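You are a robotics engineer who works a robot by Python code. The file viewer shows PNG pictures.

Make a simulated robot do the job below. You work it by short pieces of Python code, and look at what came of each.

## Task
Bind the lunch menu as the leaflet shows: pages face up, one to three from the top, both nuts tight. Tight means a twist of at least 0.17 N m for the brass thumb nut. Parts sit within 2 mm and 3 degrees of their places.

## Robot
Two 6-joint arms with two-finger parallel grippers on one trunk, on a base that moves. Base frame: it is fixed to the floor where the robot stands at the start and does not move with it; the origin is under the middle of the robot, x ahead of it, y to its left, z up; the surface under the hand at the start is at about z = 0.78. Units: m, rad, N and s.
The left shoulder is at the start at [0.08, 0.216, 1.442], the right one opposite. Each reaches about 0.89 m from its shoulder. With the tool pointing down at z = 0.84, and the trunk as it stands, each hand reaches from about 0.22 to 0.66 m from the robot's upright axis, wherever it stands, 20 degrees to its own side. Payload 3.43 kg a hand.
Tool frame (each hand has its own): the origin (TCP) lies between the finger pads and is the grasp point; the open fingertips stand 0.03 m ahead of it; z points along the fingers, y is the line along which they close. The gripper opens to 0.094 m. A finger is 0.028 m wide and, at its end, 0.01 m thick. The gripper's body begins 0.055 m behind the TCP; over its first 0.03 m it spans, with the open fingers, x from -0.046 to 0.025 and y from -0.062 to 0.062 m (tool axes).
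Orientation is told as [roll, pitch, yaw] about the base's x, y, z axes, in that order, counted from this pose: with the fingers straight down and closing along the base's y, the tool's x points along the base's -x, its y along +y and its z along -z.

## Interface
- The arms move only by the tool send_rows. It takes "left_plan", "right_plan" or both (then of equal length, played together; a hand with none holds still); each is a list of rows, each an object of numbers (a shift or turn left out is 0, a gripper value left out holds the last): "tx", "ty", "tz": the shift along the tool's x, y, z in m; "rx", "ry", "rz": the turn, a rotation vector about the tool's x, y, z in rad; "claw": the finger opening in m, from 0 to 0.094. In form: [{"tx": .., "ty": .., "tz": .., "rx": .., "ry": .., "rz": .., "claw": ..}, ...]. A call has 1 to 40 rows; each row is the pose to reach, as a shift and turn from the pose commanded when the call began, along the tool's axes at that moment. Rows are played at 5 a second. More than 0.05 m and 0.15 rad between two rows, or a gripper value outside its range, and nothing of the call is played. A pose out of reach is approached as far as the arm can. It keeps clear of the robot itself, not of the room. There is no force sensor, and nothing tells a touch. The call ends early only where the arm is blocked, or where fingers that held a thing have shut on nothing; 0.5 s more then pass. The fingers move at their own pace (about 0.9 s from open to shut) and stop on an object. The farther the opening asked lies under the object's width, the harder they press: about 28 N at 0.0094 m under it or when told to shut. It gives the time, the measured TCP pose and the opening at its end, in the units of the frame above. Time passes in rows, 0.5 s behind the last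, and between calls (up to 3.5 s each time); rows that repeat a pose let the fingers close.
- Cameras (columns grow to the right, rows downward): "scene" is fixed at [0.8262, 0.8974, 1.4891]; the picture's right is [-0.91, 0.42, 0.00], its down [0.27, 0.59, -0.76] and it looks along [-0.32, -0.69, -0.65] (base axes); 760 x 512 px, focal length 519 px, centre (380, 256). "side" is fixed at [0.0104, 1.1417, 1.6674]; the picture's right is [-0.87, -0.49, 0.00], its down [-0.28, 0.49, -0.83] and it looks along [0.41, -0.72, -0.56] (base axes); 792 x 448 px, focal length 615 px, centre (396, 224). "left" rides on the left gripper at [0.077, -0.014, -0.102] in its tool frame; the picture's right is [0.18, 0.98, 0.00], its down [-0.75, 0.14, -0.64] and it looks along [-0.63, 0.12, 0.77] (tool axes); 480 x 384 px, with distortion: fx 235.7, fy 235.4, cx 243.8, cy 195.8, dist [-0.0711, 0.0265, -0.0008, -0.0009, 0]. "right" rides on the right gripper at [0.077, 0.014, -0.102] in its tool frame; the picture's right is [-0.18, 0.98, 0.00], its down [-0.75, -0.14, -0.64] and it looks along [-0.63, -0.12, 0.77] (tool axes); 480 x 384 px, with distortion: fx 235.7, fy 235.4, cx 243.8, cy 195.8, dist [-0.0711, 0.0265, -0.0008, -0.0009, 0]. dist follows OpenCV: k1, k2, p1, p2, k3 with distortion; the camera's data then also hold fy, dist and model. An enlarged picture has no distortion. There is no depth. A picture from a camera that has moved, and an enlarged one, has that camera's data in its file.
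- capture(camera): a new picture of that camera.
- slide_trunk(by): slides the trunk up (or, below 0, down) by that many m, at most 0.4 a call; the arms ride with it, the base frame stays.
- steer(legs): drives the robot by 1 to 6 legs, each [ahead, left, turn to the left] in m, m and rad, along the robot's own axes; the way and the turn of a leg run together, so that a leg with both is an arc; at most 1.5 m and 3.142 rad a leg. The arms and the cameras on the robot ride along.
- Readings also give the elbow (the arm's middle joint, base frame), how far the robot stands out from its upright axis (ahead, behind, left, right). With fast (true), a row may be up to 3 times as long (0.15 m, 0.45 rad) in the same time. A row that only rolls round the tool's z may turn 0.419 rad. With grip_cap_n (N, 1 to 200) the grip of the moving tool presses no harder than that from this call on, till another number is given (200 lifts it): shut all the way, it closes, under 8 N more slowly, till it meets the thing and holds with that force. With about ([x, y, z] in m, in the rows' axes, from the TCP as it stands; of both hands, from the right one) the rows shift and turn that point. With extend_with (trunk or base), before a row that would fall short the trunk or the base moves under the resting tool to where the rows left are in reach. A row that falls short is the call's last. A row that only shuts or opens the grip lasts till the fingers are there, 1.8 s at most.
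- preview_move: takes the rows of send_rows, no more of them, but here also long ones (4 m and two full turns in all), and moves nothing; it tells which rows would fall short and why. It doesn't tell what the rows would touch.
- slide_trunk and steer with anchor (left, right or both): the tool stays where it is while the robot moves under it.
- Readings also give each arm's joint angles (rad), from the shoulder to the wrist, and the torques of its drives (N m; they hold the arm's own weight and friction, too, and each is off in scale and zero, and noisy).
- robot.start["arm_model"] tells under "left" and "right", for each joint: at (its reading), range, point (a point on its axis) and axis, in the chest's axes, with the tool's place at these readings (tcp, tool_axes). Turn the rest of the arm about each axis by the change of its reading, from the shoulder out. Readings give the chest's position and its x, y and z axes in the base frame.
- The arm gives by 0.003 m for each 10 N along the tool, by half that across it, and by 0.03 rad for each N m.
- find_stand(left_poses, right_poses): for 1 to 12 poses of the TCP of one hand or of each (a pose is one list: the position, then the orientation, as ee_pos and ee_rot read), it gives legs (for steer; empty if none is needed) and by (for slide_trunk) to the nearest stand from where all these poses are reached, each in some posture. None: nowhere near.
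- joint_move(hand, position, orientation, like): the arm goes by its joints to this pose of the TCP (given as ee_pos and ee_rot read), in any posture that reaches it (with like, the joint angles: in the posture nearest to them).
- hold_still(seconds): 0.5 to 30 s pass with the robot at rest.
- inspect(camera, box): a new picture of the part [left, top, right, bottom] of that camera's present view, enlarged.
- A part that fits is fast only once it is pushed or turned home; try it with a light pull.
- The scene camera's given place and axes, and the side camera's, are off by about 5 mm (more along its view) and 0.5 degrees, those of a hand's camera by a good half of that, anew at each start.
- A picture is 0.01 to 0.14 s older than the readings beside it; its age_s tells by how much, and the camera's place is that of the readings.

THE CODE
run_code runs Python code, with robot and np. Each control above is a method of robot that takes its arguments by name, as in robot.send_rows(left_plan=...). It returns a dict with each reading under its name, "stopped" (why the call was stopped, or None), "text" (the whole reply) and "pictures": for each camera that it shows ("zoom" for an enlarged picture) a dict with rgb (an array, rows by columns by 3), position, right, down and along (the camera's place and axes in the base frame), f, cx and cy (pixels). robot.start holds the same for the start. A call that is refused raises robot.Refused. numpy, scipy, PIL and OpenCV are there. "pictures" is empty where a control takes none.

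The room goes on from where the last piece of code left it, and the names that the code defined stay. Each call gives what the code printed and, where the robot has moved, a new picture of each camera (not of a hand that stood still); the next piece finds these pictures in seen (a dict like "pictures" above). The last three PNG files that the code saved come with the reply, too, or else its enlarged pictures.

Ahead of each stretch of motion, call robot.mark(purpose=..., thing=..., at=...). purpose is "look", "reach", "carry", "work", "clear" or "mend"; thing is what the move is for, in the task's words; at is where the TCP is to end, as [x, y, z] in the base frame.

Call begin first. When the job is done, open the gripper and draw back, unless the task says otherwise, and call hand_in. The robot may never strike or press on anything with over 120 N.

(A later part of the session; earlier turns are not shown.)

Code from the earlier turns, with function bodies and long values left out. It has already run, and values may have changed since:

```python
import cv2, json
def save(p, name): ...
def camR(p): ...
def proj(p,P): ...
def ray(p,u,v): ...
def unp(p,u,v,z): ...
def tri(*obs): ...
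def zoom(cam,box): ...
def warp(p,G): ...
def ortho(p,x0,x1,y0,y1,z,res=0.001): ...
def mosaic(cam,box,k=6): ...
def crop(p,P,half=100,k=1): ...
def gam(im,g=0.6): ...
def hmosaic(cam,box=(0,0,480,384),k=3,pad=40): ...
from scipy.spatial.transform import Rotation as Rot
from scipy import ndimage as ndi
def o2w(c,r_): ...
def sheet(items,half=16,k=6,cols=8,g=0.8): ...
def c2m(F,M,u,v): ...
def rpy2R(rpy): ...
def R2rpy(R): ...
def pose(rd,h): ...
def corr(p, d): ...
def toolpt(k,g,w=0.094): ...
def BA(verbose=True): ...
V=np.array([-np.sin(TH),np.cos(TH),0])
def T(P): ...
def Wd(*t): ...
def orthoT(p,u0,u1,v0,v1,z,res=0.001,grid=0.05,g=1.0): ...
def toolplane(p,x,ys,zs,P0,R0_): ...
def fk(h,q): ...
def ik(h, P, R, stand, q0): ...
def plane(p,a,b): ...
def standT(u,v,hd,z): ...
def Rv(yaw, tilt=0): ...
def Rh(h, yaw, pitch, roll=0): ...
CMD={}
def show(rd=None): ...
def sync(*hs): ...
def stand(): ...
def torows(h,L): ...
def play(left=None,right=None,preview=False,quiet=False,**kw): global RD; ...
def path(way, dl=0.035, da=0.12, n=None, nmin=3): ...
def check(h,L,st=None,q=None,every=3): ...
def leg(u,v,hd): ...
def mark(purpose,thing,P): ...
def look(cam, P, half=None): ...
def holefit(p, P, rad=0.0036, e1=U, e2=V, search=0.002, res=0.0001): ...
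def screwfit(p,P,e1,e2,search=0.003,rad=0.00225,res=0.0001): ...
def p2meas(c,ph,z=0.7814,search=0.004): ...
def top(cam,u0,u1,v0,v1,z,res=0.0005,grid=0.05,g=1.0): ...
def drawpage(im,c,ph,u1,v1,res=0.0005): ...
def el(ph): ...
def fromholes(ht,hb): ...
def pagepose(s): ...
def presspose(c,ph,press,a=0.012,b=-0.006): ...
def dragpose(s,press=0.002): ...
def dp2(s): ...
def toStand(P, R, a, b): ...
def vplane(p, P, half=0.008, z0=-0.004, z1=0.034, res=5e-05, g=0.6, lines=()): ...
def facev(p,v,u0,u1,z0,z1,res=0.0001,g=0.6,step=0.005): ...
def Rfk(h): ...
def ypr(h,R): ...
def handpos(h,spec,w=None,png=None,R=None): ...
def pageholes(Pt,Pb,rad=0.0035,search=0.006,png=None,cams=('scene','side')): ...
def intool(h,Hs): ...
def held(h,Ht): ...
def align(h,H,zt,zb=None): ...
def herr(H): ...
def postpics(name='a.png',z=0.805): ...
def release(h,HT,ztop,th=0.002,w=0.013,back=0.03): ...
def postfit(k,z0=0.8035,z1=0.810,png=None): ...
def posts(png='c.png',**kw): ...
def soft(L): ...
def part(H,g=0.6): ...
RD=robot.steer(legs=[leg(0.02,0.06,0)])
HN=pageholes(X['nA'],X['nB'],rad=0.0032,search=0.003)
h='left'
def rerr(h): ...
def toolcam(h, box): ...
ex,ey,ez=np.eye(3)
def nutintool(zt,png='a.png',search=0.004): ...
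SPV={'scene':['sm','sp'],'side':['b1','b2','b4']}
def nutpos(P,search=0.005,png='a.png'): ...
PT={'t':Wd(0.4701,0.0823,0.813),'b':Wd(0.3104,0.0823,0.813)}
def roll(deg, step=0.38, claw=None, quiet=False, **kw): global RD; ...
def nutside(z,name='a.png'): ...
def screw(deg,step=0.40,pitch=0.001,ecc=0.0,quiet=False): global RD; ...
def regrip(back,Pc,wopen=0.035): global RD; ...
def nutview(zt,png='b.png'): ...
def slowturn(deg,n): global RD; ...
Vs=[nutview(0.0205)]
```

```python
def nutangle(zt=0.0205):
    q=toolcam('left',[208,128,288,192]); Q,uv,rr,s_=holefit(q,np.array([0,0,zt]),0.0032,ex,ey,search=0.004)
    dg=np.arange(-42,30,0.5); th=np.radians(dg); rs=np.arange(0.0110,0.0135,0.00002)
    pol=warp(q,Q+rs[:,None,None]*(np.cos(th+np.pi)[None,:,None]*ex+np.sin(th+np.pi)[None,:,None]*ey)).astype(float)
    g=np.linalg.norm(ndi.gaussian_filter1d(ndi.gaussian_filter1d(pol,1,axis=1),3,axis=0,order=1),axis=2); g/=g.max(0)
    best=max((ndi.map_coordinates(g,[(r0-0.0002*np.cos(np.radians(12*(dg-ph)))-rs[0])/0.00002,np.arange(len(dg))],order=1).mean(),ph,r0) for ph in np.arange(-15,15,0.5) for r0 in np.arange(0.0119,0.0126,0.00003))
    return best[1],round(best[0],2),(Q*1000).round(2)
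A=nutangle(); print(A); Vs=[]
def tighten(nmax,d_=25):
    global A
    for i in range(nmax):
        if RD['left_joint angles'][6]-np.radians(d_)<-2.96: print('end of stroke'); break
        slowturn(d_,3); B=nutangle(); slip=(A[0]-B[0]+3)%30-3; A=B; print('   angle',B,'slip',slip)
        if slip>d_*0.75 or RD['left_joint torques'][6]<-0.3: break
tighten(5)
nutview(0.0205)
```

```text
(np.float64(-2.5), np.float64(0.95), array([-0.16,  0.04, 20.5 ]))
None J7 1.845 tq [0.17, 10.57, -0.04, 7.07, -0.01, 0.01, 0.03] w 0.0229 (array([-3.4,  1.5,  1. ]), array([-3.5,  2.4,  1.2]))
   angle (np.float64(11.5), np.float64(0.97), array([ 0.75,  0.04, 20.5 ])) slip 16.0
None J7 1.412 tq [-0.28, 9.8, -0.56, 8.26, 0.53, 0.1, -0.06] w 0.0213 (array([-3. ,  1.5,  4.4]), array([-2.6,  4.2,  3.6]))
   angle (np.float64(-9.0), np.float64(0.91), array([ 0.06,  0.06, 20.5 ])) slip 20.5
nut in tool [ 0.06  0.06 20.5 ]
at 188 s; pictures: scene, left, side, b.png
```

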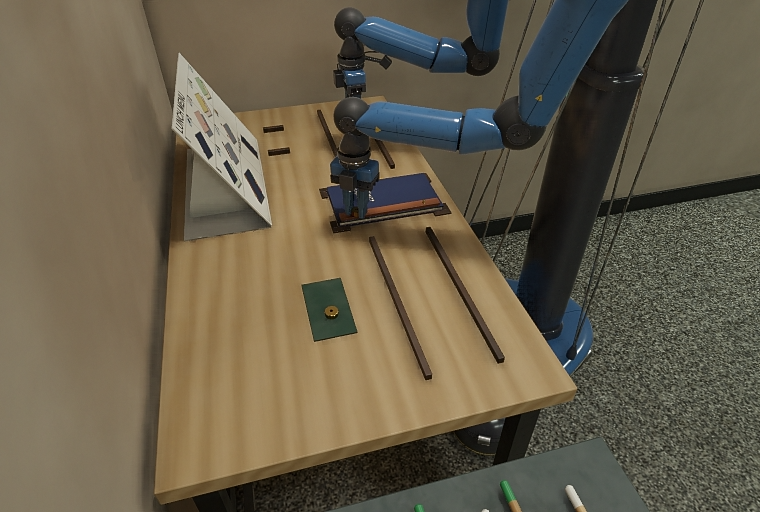

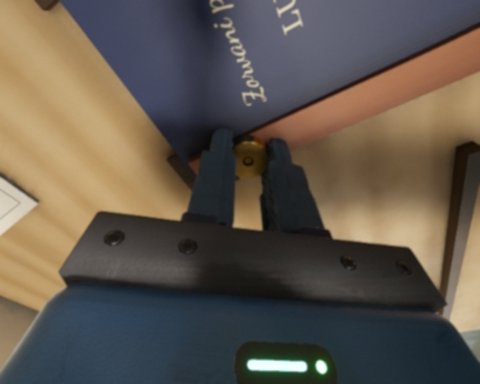

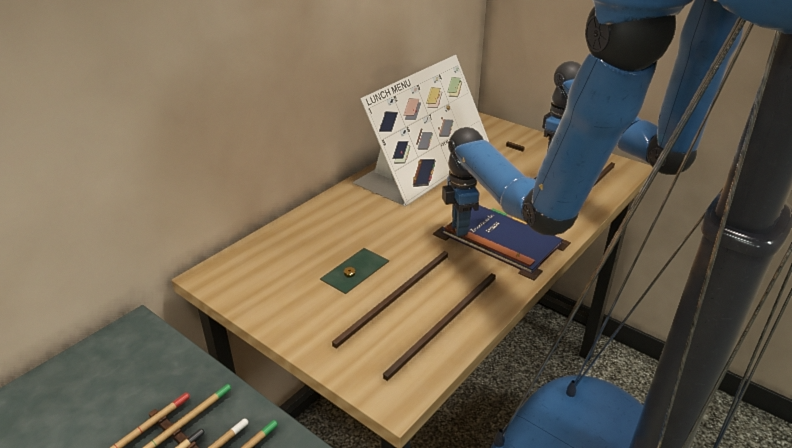

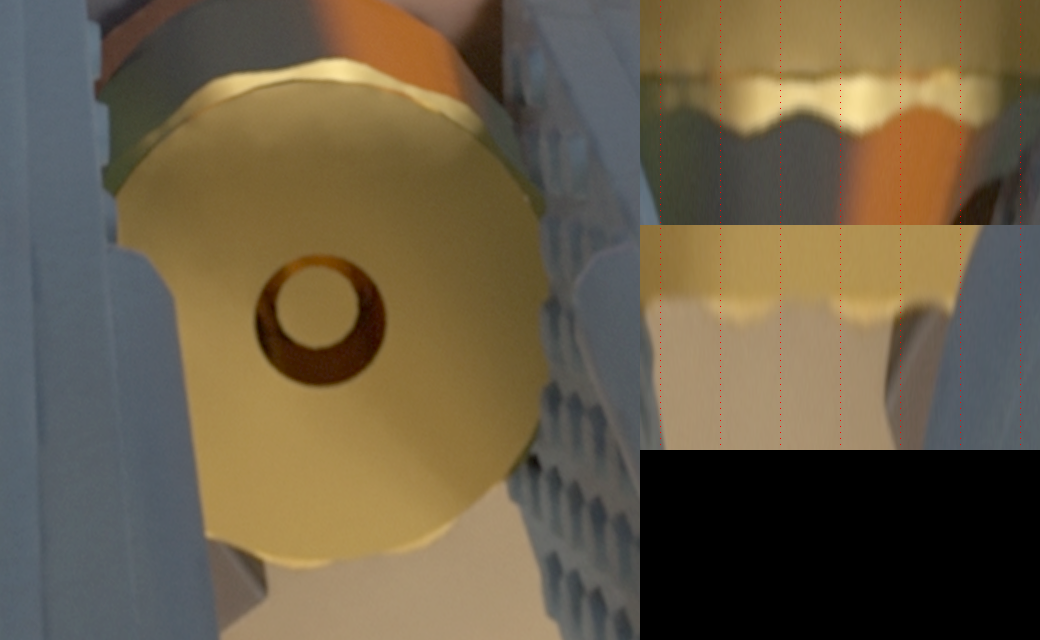

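```python
def tighten(nmax,d_=25,nstall=2,rows=4):
    global A
    st=0
    for i in range(nmax):
        if RD['left_joint angles'][6]-np.radians(d_)<-2.96: print('end of stroke'); break
        slowturn(d_,rows); B=nutangle(); slip=(A[0]-B[0]+3)%30-3; A=B; print('   angle',B,'slip',slip)
        st=st+1 if slip>d_*0.8 else 0
        if st>=nstall or RD['left_joint torques'][6]<-0.3: break
tighten(5,20)
nutview(0.0205)
```

```text
None J7 1.061 tq [-0.4, 8.84, -0.49, 7.7, -0.18, -0.18, -0.17] w 0.0215 (array([-2.6,  2.7,  2.4]), array([-5. ,  2.8,  4.6]))
   angle (np.float64(-11.0), np.float64(0.98), array([ 0.25,  0.05, 20.5 ])) slip 2.0
None J7 0.716 tq [-0.46, 8.83, -0.32, 7.82, 0.25, -0.33, -0.16] w 0.0227 (array([-2.8, -1.9,  4.6]), array([-0.8, -0.8,  5.7]))
   angle (np.float64(10.0), np.float64(0.97), array([-0.04,  0.05, 20.5 ])) slip 9.0
None J7 0.36 tq [-0.32, 10.3, 0.03, 8.34, 0.17, -0.19, 0.03] w 0.0227 (array([-3.8,  0.5, -2.4]), array([-3. ,  0.1, -2.2]))
   angle (np.float64(-10.0), np.float64(0.98), array([-1.49,  0.04, 20.5 ])) slip 20.0
None J7 0.016 tq [0.38, 10.7, -0.47, 8.33, -0.67, -0.36, -0.22] w 0.0221 (array([-3.9, -0.4,  4.4]), array([-6.5,  0.1,  3.8]))
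   angle (np.float64(0.5), np.float64(0.95), array([-0.53,  0.04, 20.5 ])) slip 19.5
nut in tool [-0.53  0.04 20.5 ]
at 193 s; pictures: scene, left, side, b.png
```

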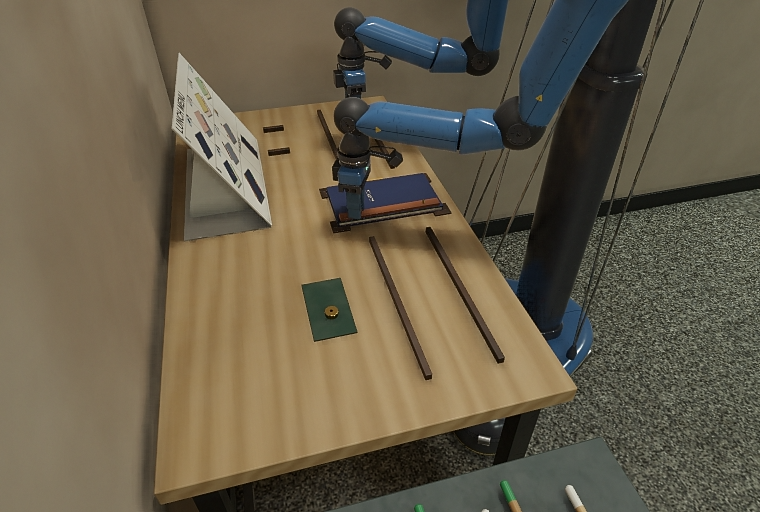

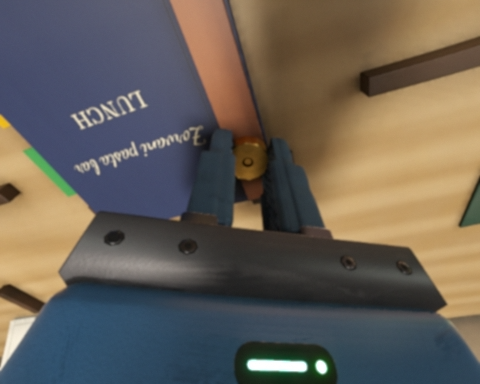

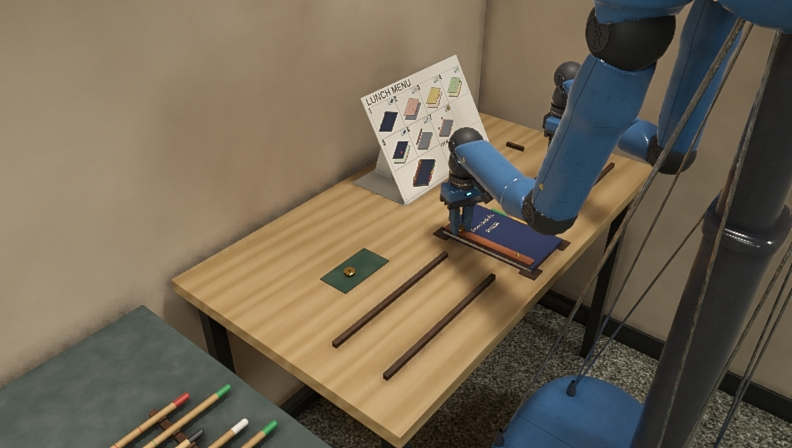

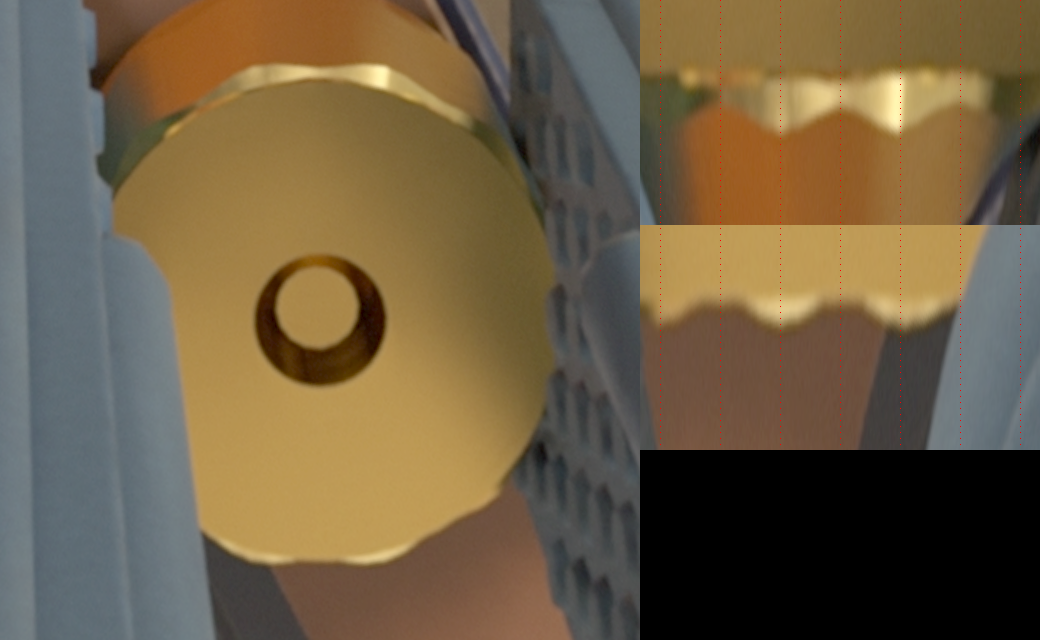

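```python
tighten(3,15,nstall=3)
Q=nutpos(Wd(0.471,0.0812,0.8139),0.002)
```

```text
None J7 -0.251 tq [0.48, 11.16, -0.51, 8.95, -0.38, 0.02, -0.16] w 0.023 (array([-5.4, -2.7, -2.7]), array([-3.2, -4.3, -3.4]))
   angle (np.float64(14.0), np.float64(0.97), array([-0.04,  0.04, 20.5 ])) slip 16.5
None J7 -0.513 tq [0.11, 11.33, -0.38, 9.44, -0.29, 0.0, 0.17] w 0.0219 (array([ 0. ,  3.4, -2.7]), array([-0. ,  2.5, -1.6]))
   angle (np.float64(-2.0), np.float64(0.98), array([ 0.13,  0.07, 20.5 ])) slip 16.0
None J7 -0.764 tq [0.07, 10.34, -0.11, 7.82, 0.12, -0.29, -0.21] w 0.0221 (array([-5. ,  0.1,  8. ]), array([-5.1,  3.2,  8.2]))
   angle (np.float64(-14.5), np.float64(0.98), array([-0.4 ,  0.08, 20.5 ])) slip 12.5
nut top [0.4711 0.0811 0.8139] [0.0, 0.0] off post mm [-0.95  0.3   0.93]
at 196 s; pictures: scene, left, side, a.png
```

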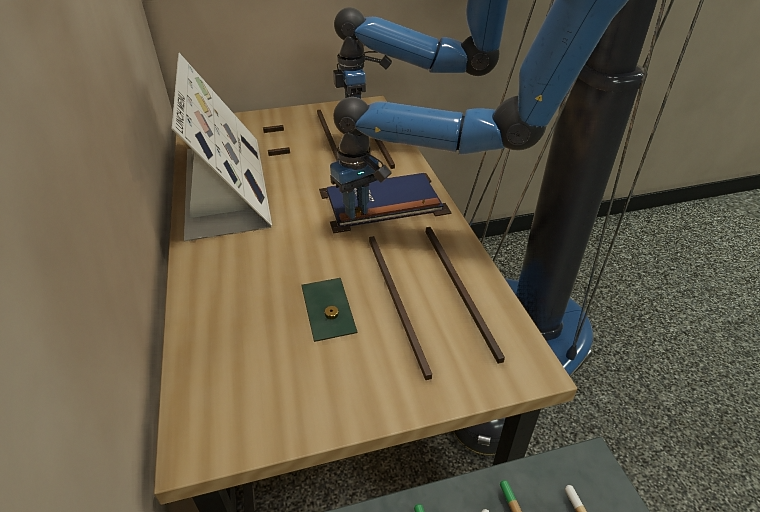

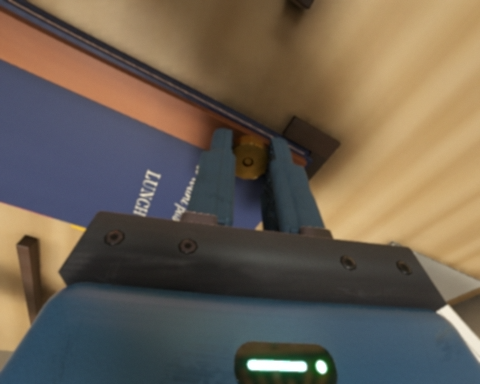

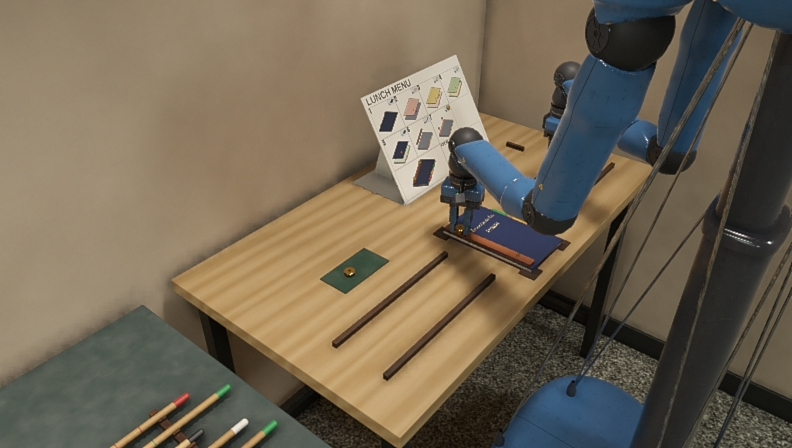

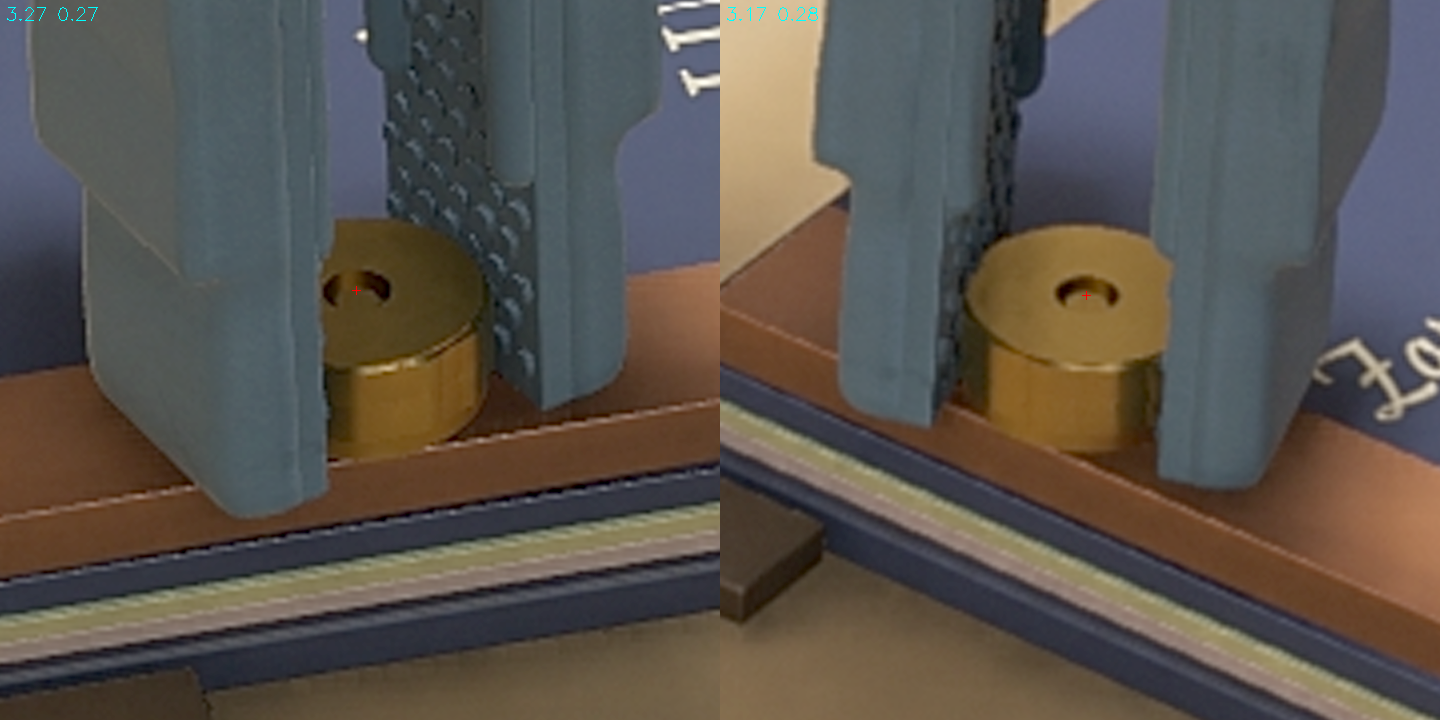

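```python
P,R=CMD[h]; N=HN[0]
y0=np.degrees(np.arctan2(*T(-R[:,0])[[1,0]])); print(y0)
mark('clear','brass thumb nut',P+[0,0,0.025])
play(left=[(P,R,0.04),(P+[0,0,0.006],R,None),(P+[0,0,0.02],R,None)],quiet=True)
mark('reach','second brass thumb nut',np.r_[N[:2],0.815])
P,R=CMD[h]; tg=np.r_[N[:2],0.831]
play(left=soft(path([(P,R,None),((P+tg)/2+[0,0,0.025],Rv(y0/2),None),(tg+Wd(-0.004,-0.01,0.012),Rv(-3),None),(tg,Rv(0),None)],da=0.135)))
Pm=handpos('left',SPV,R=CMD[h][1]); print(T(Pm-CMD[h][0]),rerr(h))
Qt=nutintool(Pm[2]-N[2],'b.png'); print('from fixed cams',CMD[h][1].T@(N-Pm))
PT['b'],ims=postfit('b',0.8055,0.8105); print(T(PT['b'])); save(cv2.resize(np.hstack(ims),None,fx=2,fy=2),'c.png'); postpics()
```

```text
-72.49996713644218
t 200.3 stopped: None | base [0.0219 0.0653] 0.16 chest z 1.4098
left T[0.582  0.3552 0.8299] w 0.0403 q [ 0.16  0.38  0.    1.14 -0.   -1.52 -0.16] tq [-0.1  13.93 -0.35  8.7  -0.02  0.09  0.05] dP [-0.9 -0.1 -1.1] dR [ 2.  -0.  -7.1]
right T[ 0.3992 -0.2532  0.9058] w 0.0357 q [ 0.33 -0.1   0.    2.    0.   -1.89 -0.33] tq [-1.01  8.01 -0.64  6.48  0.03  0.09  0.  ] dP [-0.8 -3.2  0.8] dR [1.  3.  0.9]
left seen - read [-0.16 -1.   -0.19] ['scsm', 'scsp', 'sib1', 'sib2', 'sib4'] res [ 0.2  0.8  0.1  0.3  0.9 -0.5  0.5 -0.2 -1.2 -0.5] T [0.5818 0.3542 0.8297]
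[-0.0011 -0.0011 -0.0013] (array([ 2. ,  2. , -6.4]), array([ 2. , -0. , -7.1]))
nut in tool mm [-1.74  0.82 35.43] 3.18 0.5
from fixed cams [-0.0011  0.0011  0.0354]
[0.3114 0.0816 0.813 ]
at 200 s; pictures: scene, left, side, b.png, c.png, a.png
```

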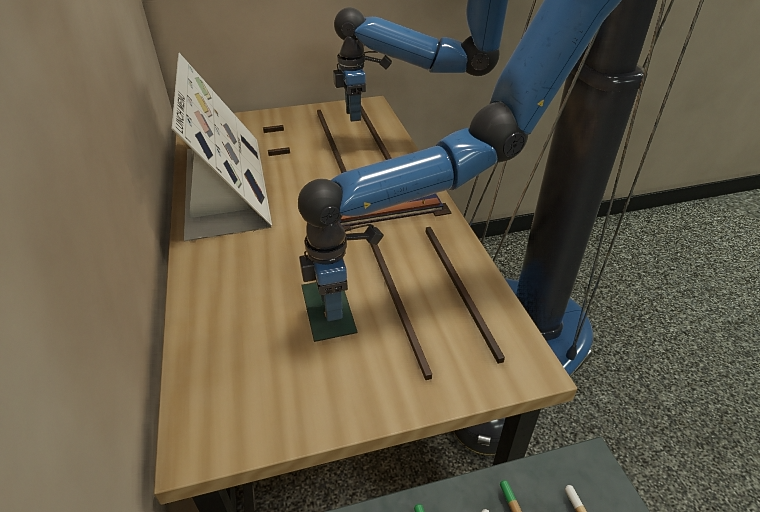

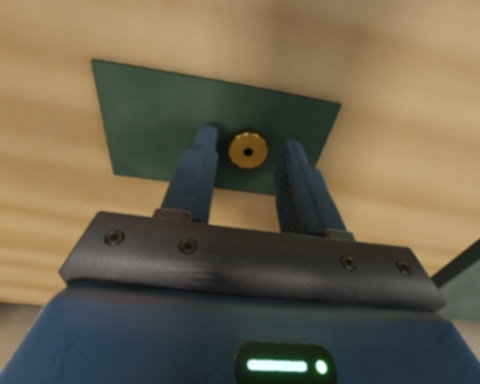

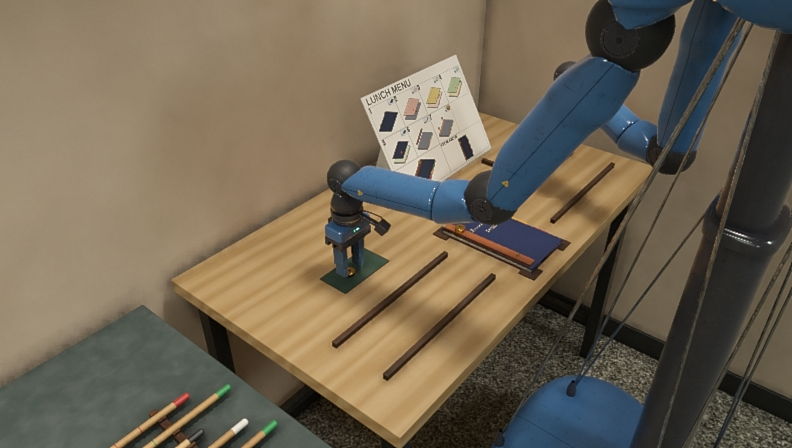

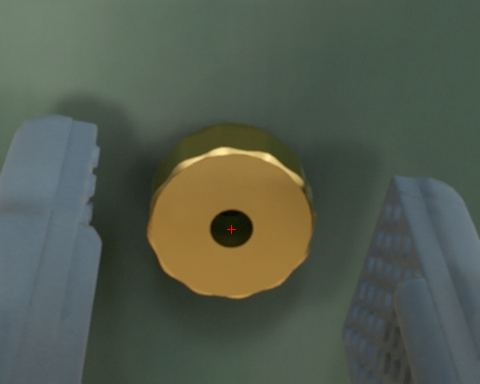

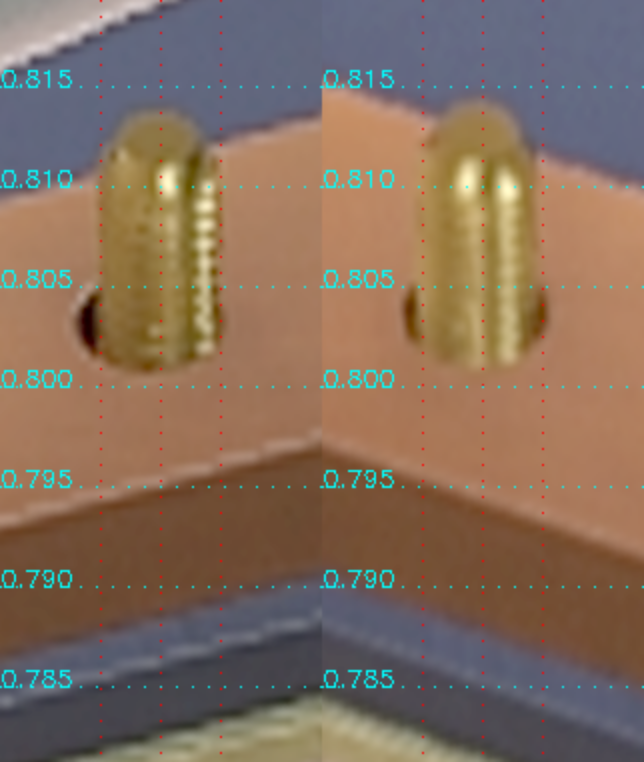

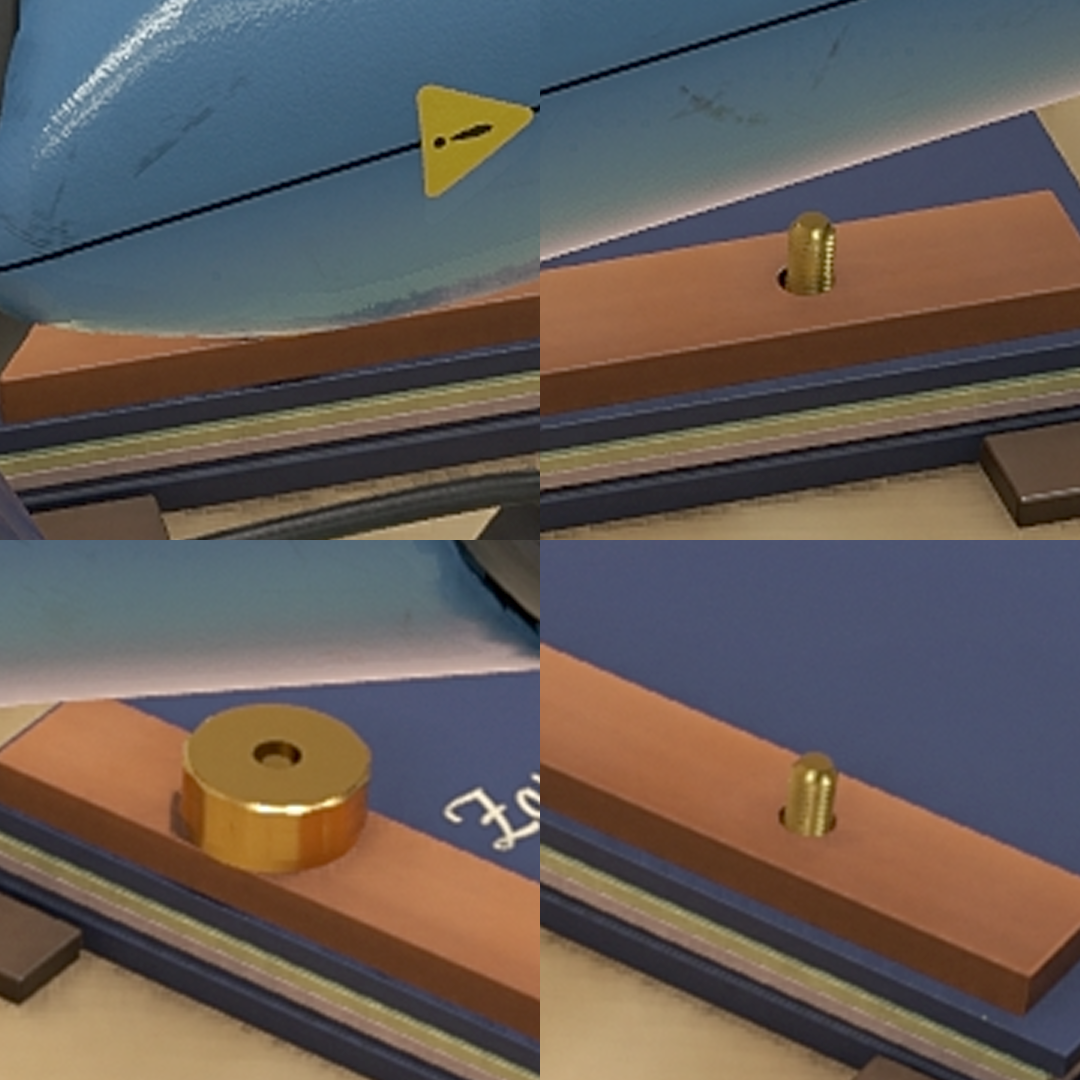

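```python
K='b'; PT['b']=Wd(0.3114,0.0817,0.813); PT['t']=Wd(0.4711,0.0811,0.813)
Pg=np.r_[N[:2],0.8157]+Wd(0.0005,0.0006,0)
play(left=path([(*CMD[h],0.04),(Pg,Rv(0),0.034)],n=4),quiet=True)
Pm=handpos('left',SPV,R=CMD[h][1]); Qt=nutintool(Pm[2]-N[2],None); Qf=CMD[h][1].T@(N-Pm); print(Qf)
dx=(Qt[0]+Qf[0])/2
if abs(dx)>0.0004 and abs(dx)<0.006: Pg=Pg+CMD[h][1][:,0]*dx; L=[(Pg,Rv(0),None)]
else: L=[]
assert abs(dx)<0.006
play(left=L+[(Pg,Rv(0),0.0)])
ZT=Pm[2]-N[2]; Qt=nutintool(ZT,'b.png')
assert 0.02<RD['left_gripper_width']<0.026
P,R=CMD[h]; tg=np.r_[PT[K][:2],0.8295+ZT]-0.0008*V; yaw=108
mark('carry','second brass thumb nut',np.r_[PT[K][:2],0.8186+ZT])
play(left=soft(path([(P,R,None),(P+Wd(-0.004,-0.004,0.024),Rv(6),None),((P+tg)/2+[0,0,0.032],Rv(55),None),(tg+Wd(0.008,0.008,0.008),Rv(yaw-7),None),(tg,Rv(yaw),None)],da=0.14)))
Q=nutpos(tg-[0,0,ZT]); print(rerr(h))
```

```text
left seen - read [ 0.47 -0.15  0.15] ['scsm', 'scsp', 'sib1', 'sib2', 'sib4'] res [ 0.1  0.5  0.  -0.   0.7 -0.9  0.4  0.1 -1.2  0. ] T [0.5841 0.3563 0.8144]
nut in tool mm [ 0.72 -1.4  20.08] 3.2 0.5
[ 0.0011 -0.001   0.0201]
t 202.2 stopped: None | base [0.0219 0.0652] 0.16 chest z 1.4098
left T[0.5838 0.3556 0.8137] w 0.0232 q [ 0.16  0.4   0.    1.06 -0.   -1.46 -0.16] tq [ 0.21 13.31 -0.35  8.72 -0.01 -0.12  0.02] dP [ 1.3 -0.3 -2. ] dR [ 2.  -0.  -7.1]
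right T[ 0.3991 -0.2533  0.9058] w 0.0357 q [ 0.33 -0.1   0.    2.    0.   -1.89 -0.33] tq [-0.47  8.41 -0.52  7.07  0.02  0.16 -0.01] dP [-0.9 -3.3  0.8] dR [1.  3.  0.9]
nut in tool mm [ 0.61 -0.02 20.08] 3.19 0.5
t 206.0 stopped: None | base [0.0219 0.0653] 0.16 chest z 1.4098
left T[0.313  0.0852 0.8478] w 0.0232 q [-0.75 -0.2   0.    1.9   0.   -1.7   2.63] tq [ 0.04  4.48 -0.06  8.78  0.14  0.01  0.07] dP [ 1.6  4.3 -1.8] dR [ 1.3 -0.6 -4.1]
right T[ 0.3992 -0.2532  0.9058] w 0.0357 q [ 0.33 -0.1   0.    2.    0.   -1.89 -0.33] tq [-0.59  8.07 -1.    6.97  0.01  0.15  0.07] dP [-0.8 -3.2  0.8] dR [1.  3.  0.9]
nut top [0.3128 0.0847 0.8284] [0.0001, 0.0001] off post mm [ 1.41  3.01 15.39]
(array([ 1.5,  1.2, -5.2]), array([ 1.3, -0.6, -4.1]))
at 206 s; pictures: scene, left, side, b.png, a.png
```

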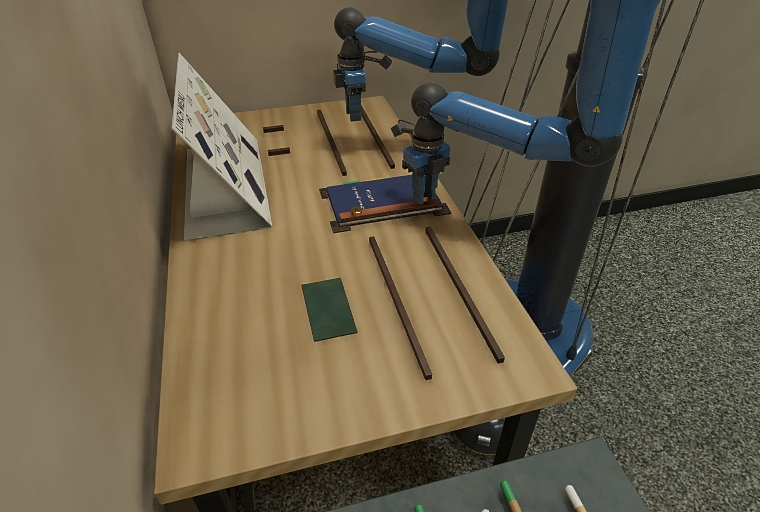

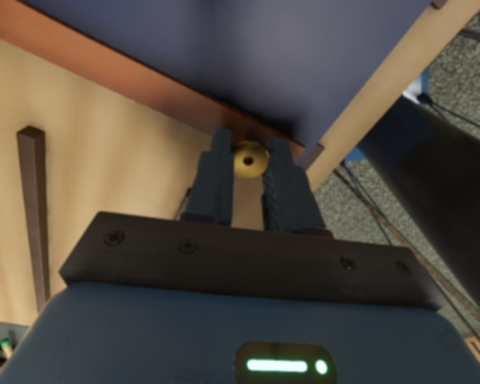

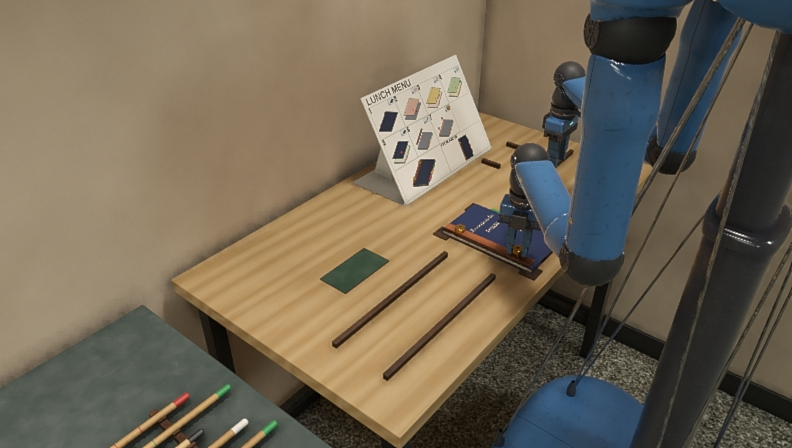

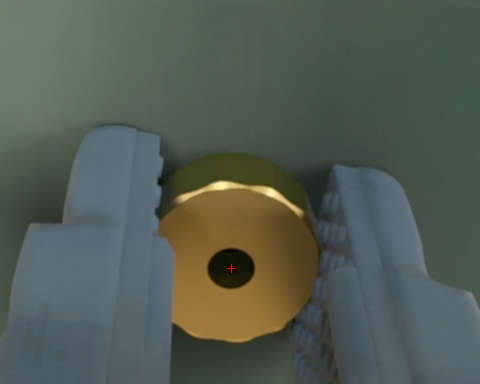

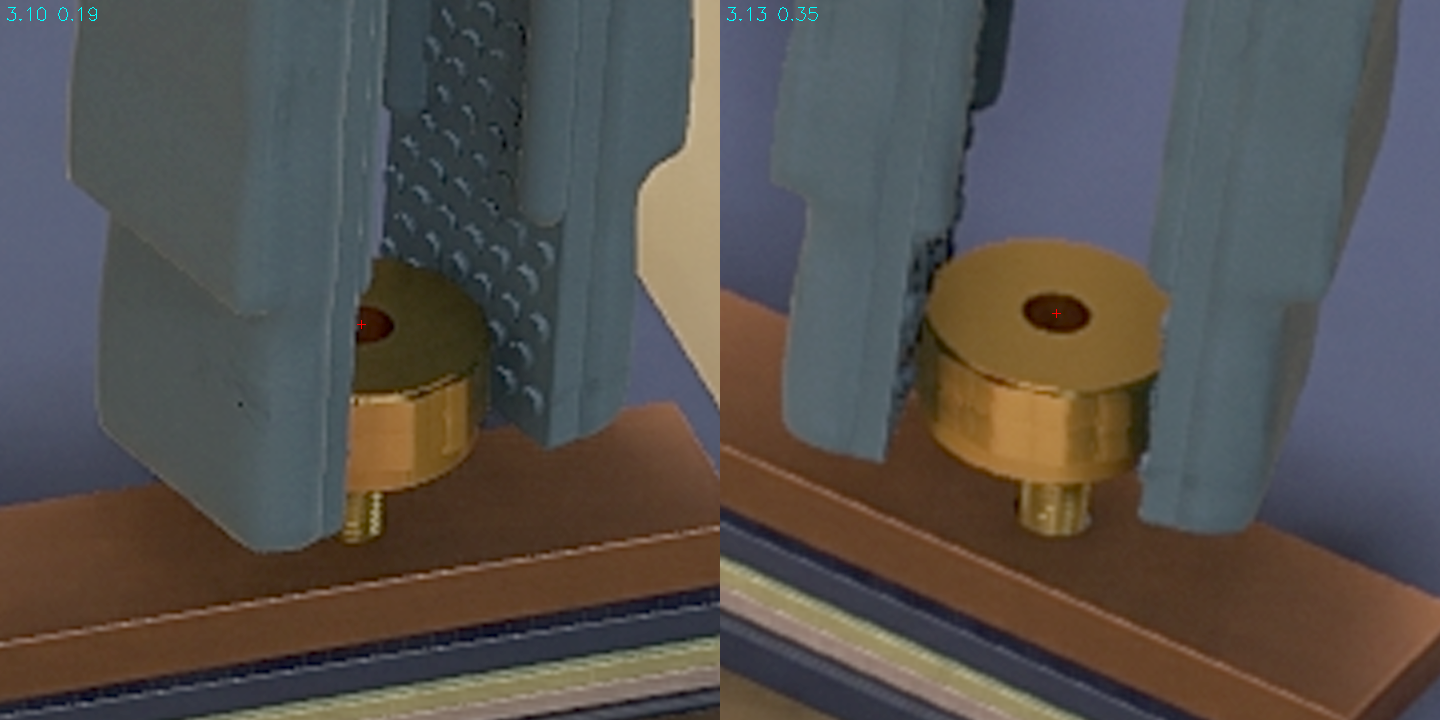

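```python
print(h,K,ZT,Q,PT)
print(T(CMD[h][0]))
show()
```

```text
left b 0.020075026284517627 [0.3225 0.0316 0.8284] {'t': array([0.478 , 0.0017, 0.813 ]), 'b': array([0.3206, 0.0288, 0.813 ])}
[0.3114 0.0809 0.8496]
t 206.0 stopped: None | base [0.0219 0.0653] 0.16 chest z 1.4098
left T[0.313  0.0852 0.8478] w 0.0232 q [-0.75 -0.2   0.    1.9   0.   -1.7   2.63] tq [ 0.04  4.48 -0.06  8.78  0.14  0.01  0.07] dP [ 1.6  4.3 -1.8] dR [ 1.3 -0.6 -4.1]
right T[ 0.3992 -0.2532  0.9058] w 0.0357 q [ 0.33 -0.1   0.    2.    0.   -1.89 -0.33] tq [-0.59  8.07 -1.    6.97  0.01  0.15  0.07] dP [-0.8 -3.2  0.8] dR [1.  3.  0.9]
at 206 s; pictures: none, as the robot has not moved
```

```python
P,R=CMD[h]
d=np.r_[0.85*(PT[K]-Q)[:2],0.8258-Q[2]]
print(d, T(P+d))
mark('carry','second brass thumb nut',P+d-[0,0,0.009])
R2=R@Rot.from_rotvec([0,0,np.radians(8)]).as_matrix()
play(left=path([(P,R),(P+d,R2)],n=3))
Q=nutpos(np.r_[PT[K][:2],0.8258])
```

```text
[-0.0016 -0.0023 -0.0026] [0.3102 0.0783 0.847 ]
t 206.9 stopped: None | base [0.0219 0.0652] 0.16 chest z 1.4098
left T[0.3114 0.0808 0.8446] w 0.0232 q [-0.76 -0.19  0.    1.89 -0.   -1.7   2.51] tq [ 0.15  4.91 -0.55  8.95  0.16 -0.08  0.03] dP [ 1.2  2.5 -2.4] dR [ 2.1 -0.6 -1.5]
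right T[ 0.3992 -0.2531  0.9058] w 0.0357 q [ 0.33 -0.1   0.    2.    0.   -1.89 -0.33] tq [-0.99  7.95 -0.63  7.2  -0.01  0.14  0.01] dP [-0.8 -3.1  0.8] dR [1.  3.  0.9]
nut top [0.3115 0.0804 0.8256] [0.0001, 0.0001] off post mm [ 0.12 -1.29 12.55]
at 207 s; pictures: scene, left, side, a.png
```

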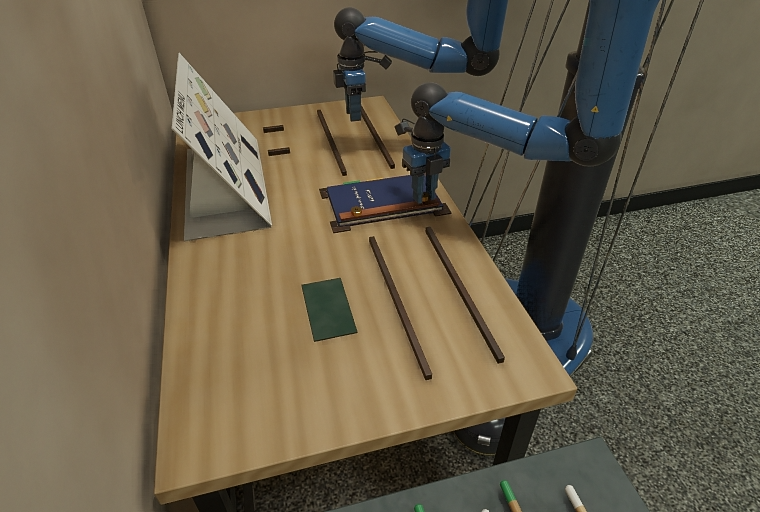

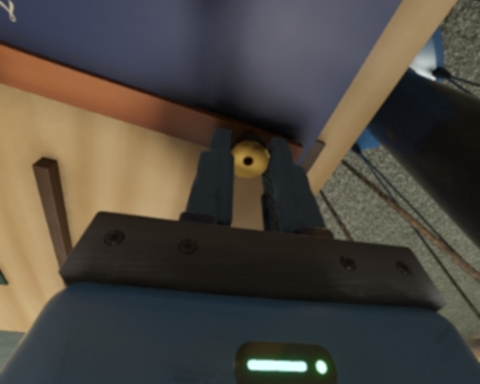

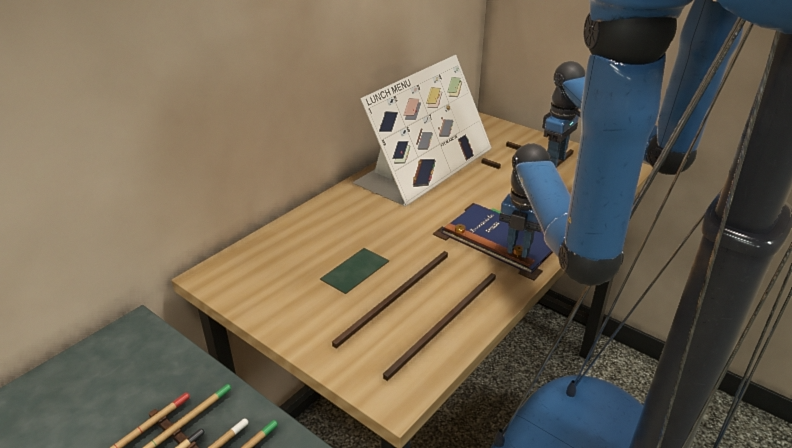

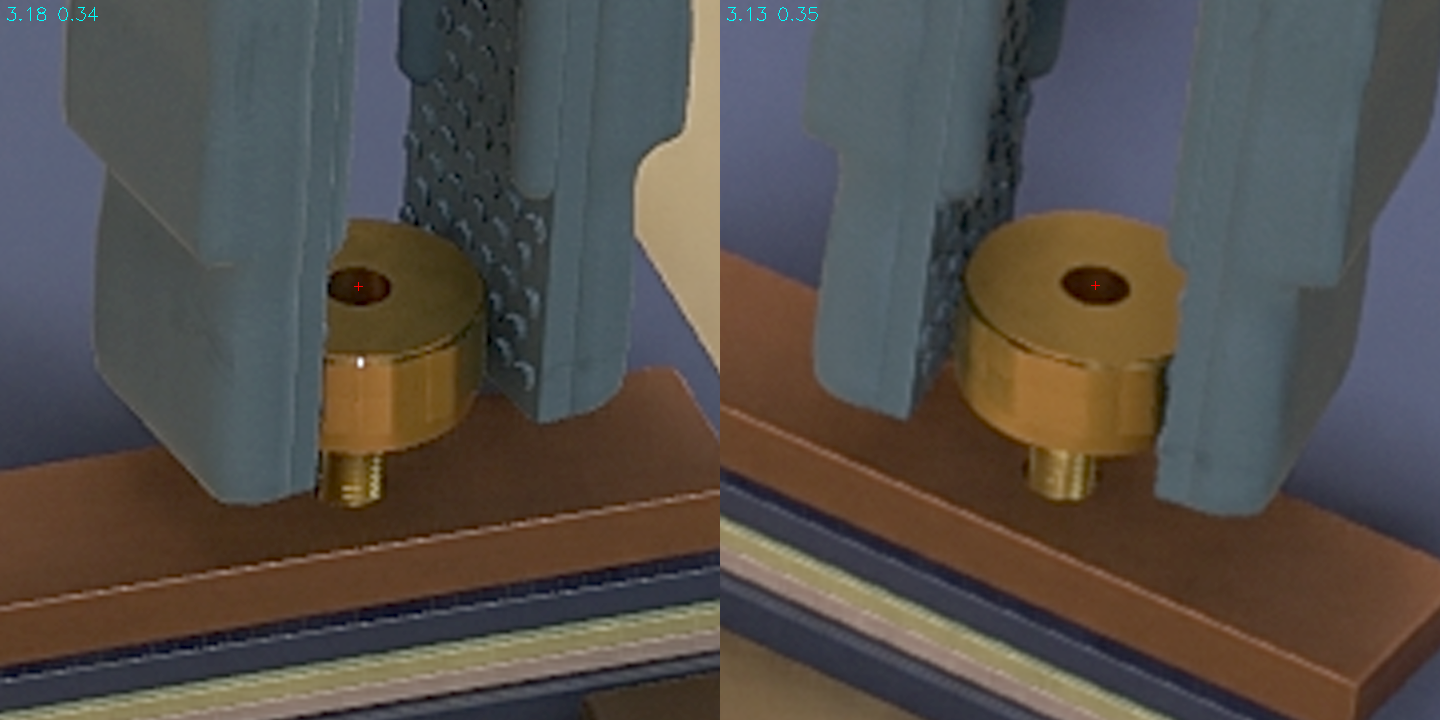

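```python
P,R=CMD[h]
d=np.r_[0.85*(PT[K]-Q)[:2],-0.0004]
play(left=path([(P,R),(P+d,R)],n=2))
Q=nutpos(np.r_[PT[K][:2],0.8252])
```

```text
t 207.3 stopped: None | base [0.0219 0.0653] 0.16 chest z 1.4098
left T[0.31   0.0815 0.8454] w 0.0232 q [-0.76 -0.19  0.    1.89  0.   -1.7   2.51] tq [-0.27  5.56 -0.61  8.6   0.12 -0.09  0.08] dP [-0.1  2.1 -1.2] dR [ 1.3 -1.8 -0.5]
right T[ 0.3992 -0.2531  0.9058] w 0.0357 q [ 0.33 -0.1   0.    2.    0.   -1.89 -0.33] tq [-0.51  7.99 -0.79  7.11  0.03  0.16  0.08] dP [-0.8 -3.1  0.8] dR [1.  3.  0.9]
nut top [0.3107 0.0806 0.8265] [0.0001, 0.0001] off post mm [-0.71 -1.06 13.48]
at 207 s; pictures: scene, side, a.png
```

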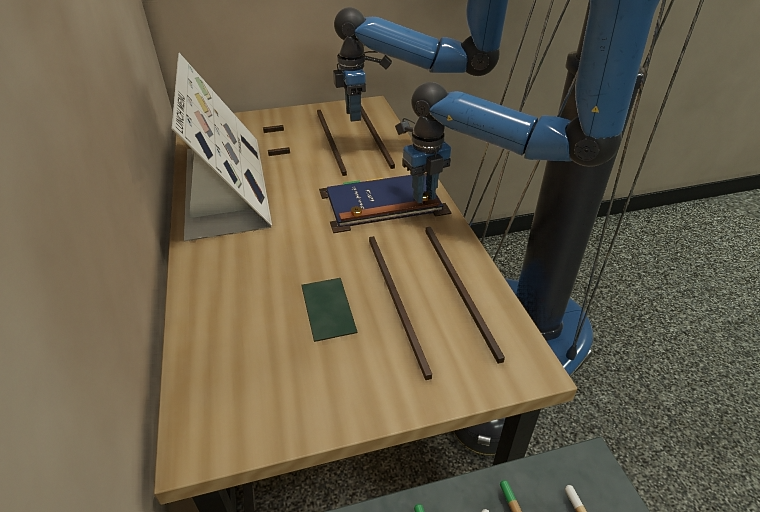

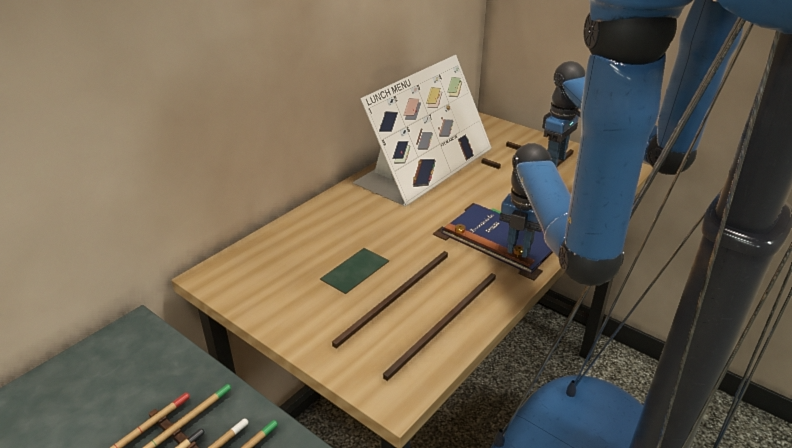

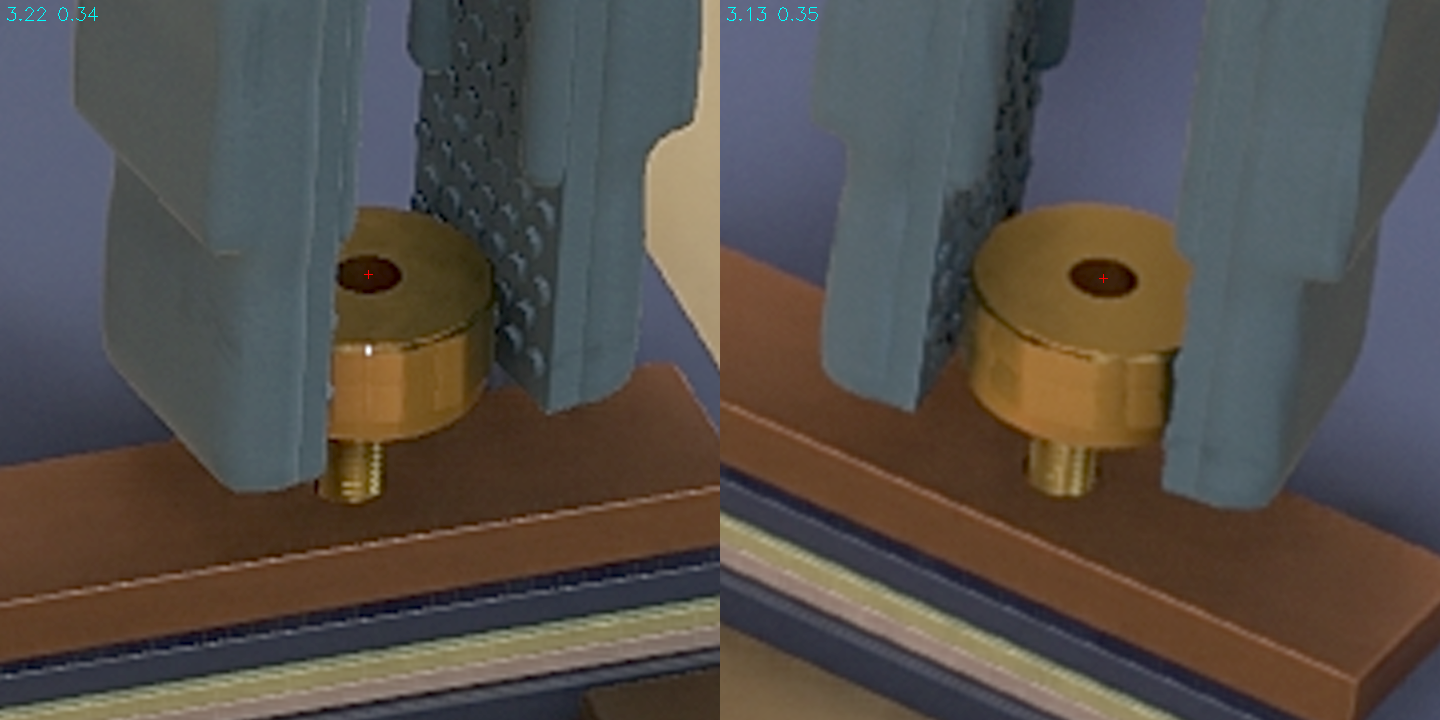

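```python
P,R=CMD[h]
d=np.r_[0.8*(PT[K]-Q)[:2],-0.0012]
play(left=path([(P,R),(P+d,R)],n=2))
Q=nutpos(np.r_[PT[K][:2],0.8253])
```

```text
t 208.1 stopped: None | base [0.0219 0.0653] 0.16 chest z 1.4098
left T[0.3125 0.0807 0.8446] w 0.0232 q [-0.76 -0.19  0.    1.89  0.   -1.7   2.51] tq [-0.03  5.19  0.11  8.53  0.15 -0.02  0.02] dP [ 1.9  0.4 -0.8] dR [ 1.3 -1.8 -0.5]
right T[ 0.3992 -0.2531  0.9058] w 0.0357 q [ 0.33 -0.1   0.    2.    0.   -1.89 -0.33] tq [-0.6   7.83 -0.27  7.16 -0.03  0.22  0.  ] dP [-0.8 -3.1  0.8] dR [1.  3.  0.9]
nut top [0.311  0.0818 0.8257] [0.0001, 0.0001] off post mm [-0.44  0.06 12.69]
at 208 s; pictures: scene, side, a.png
```

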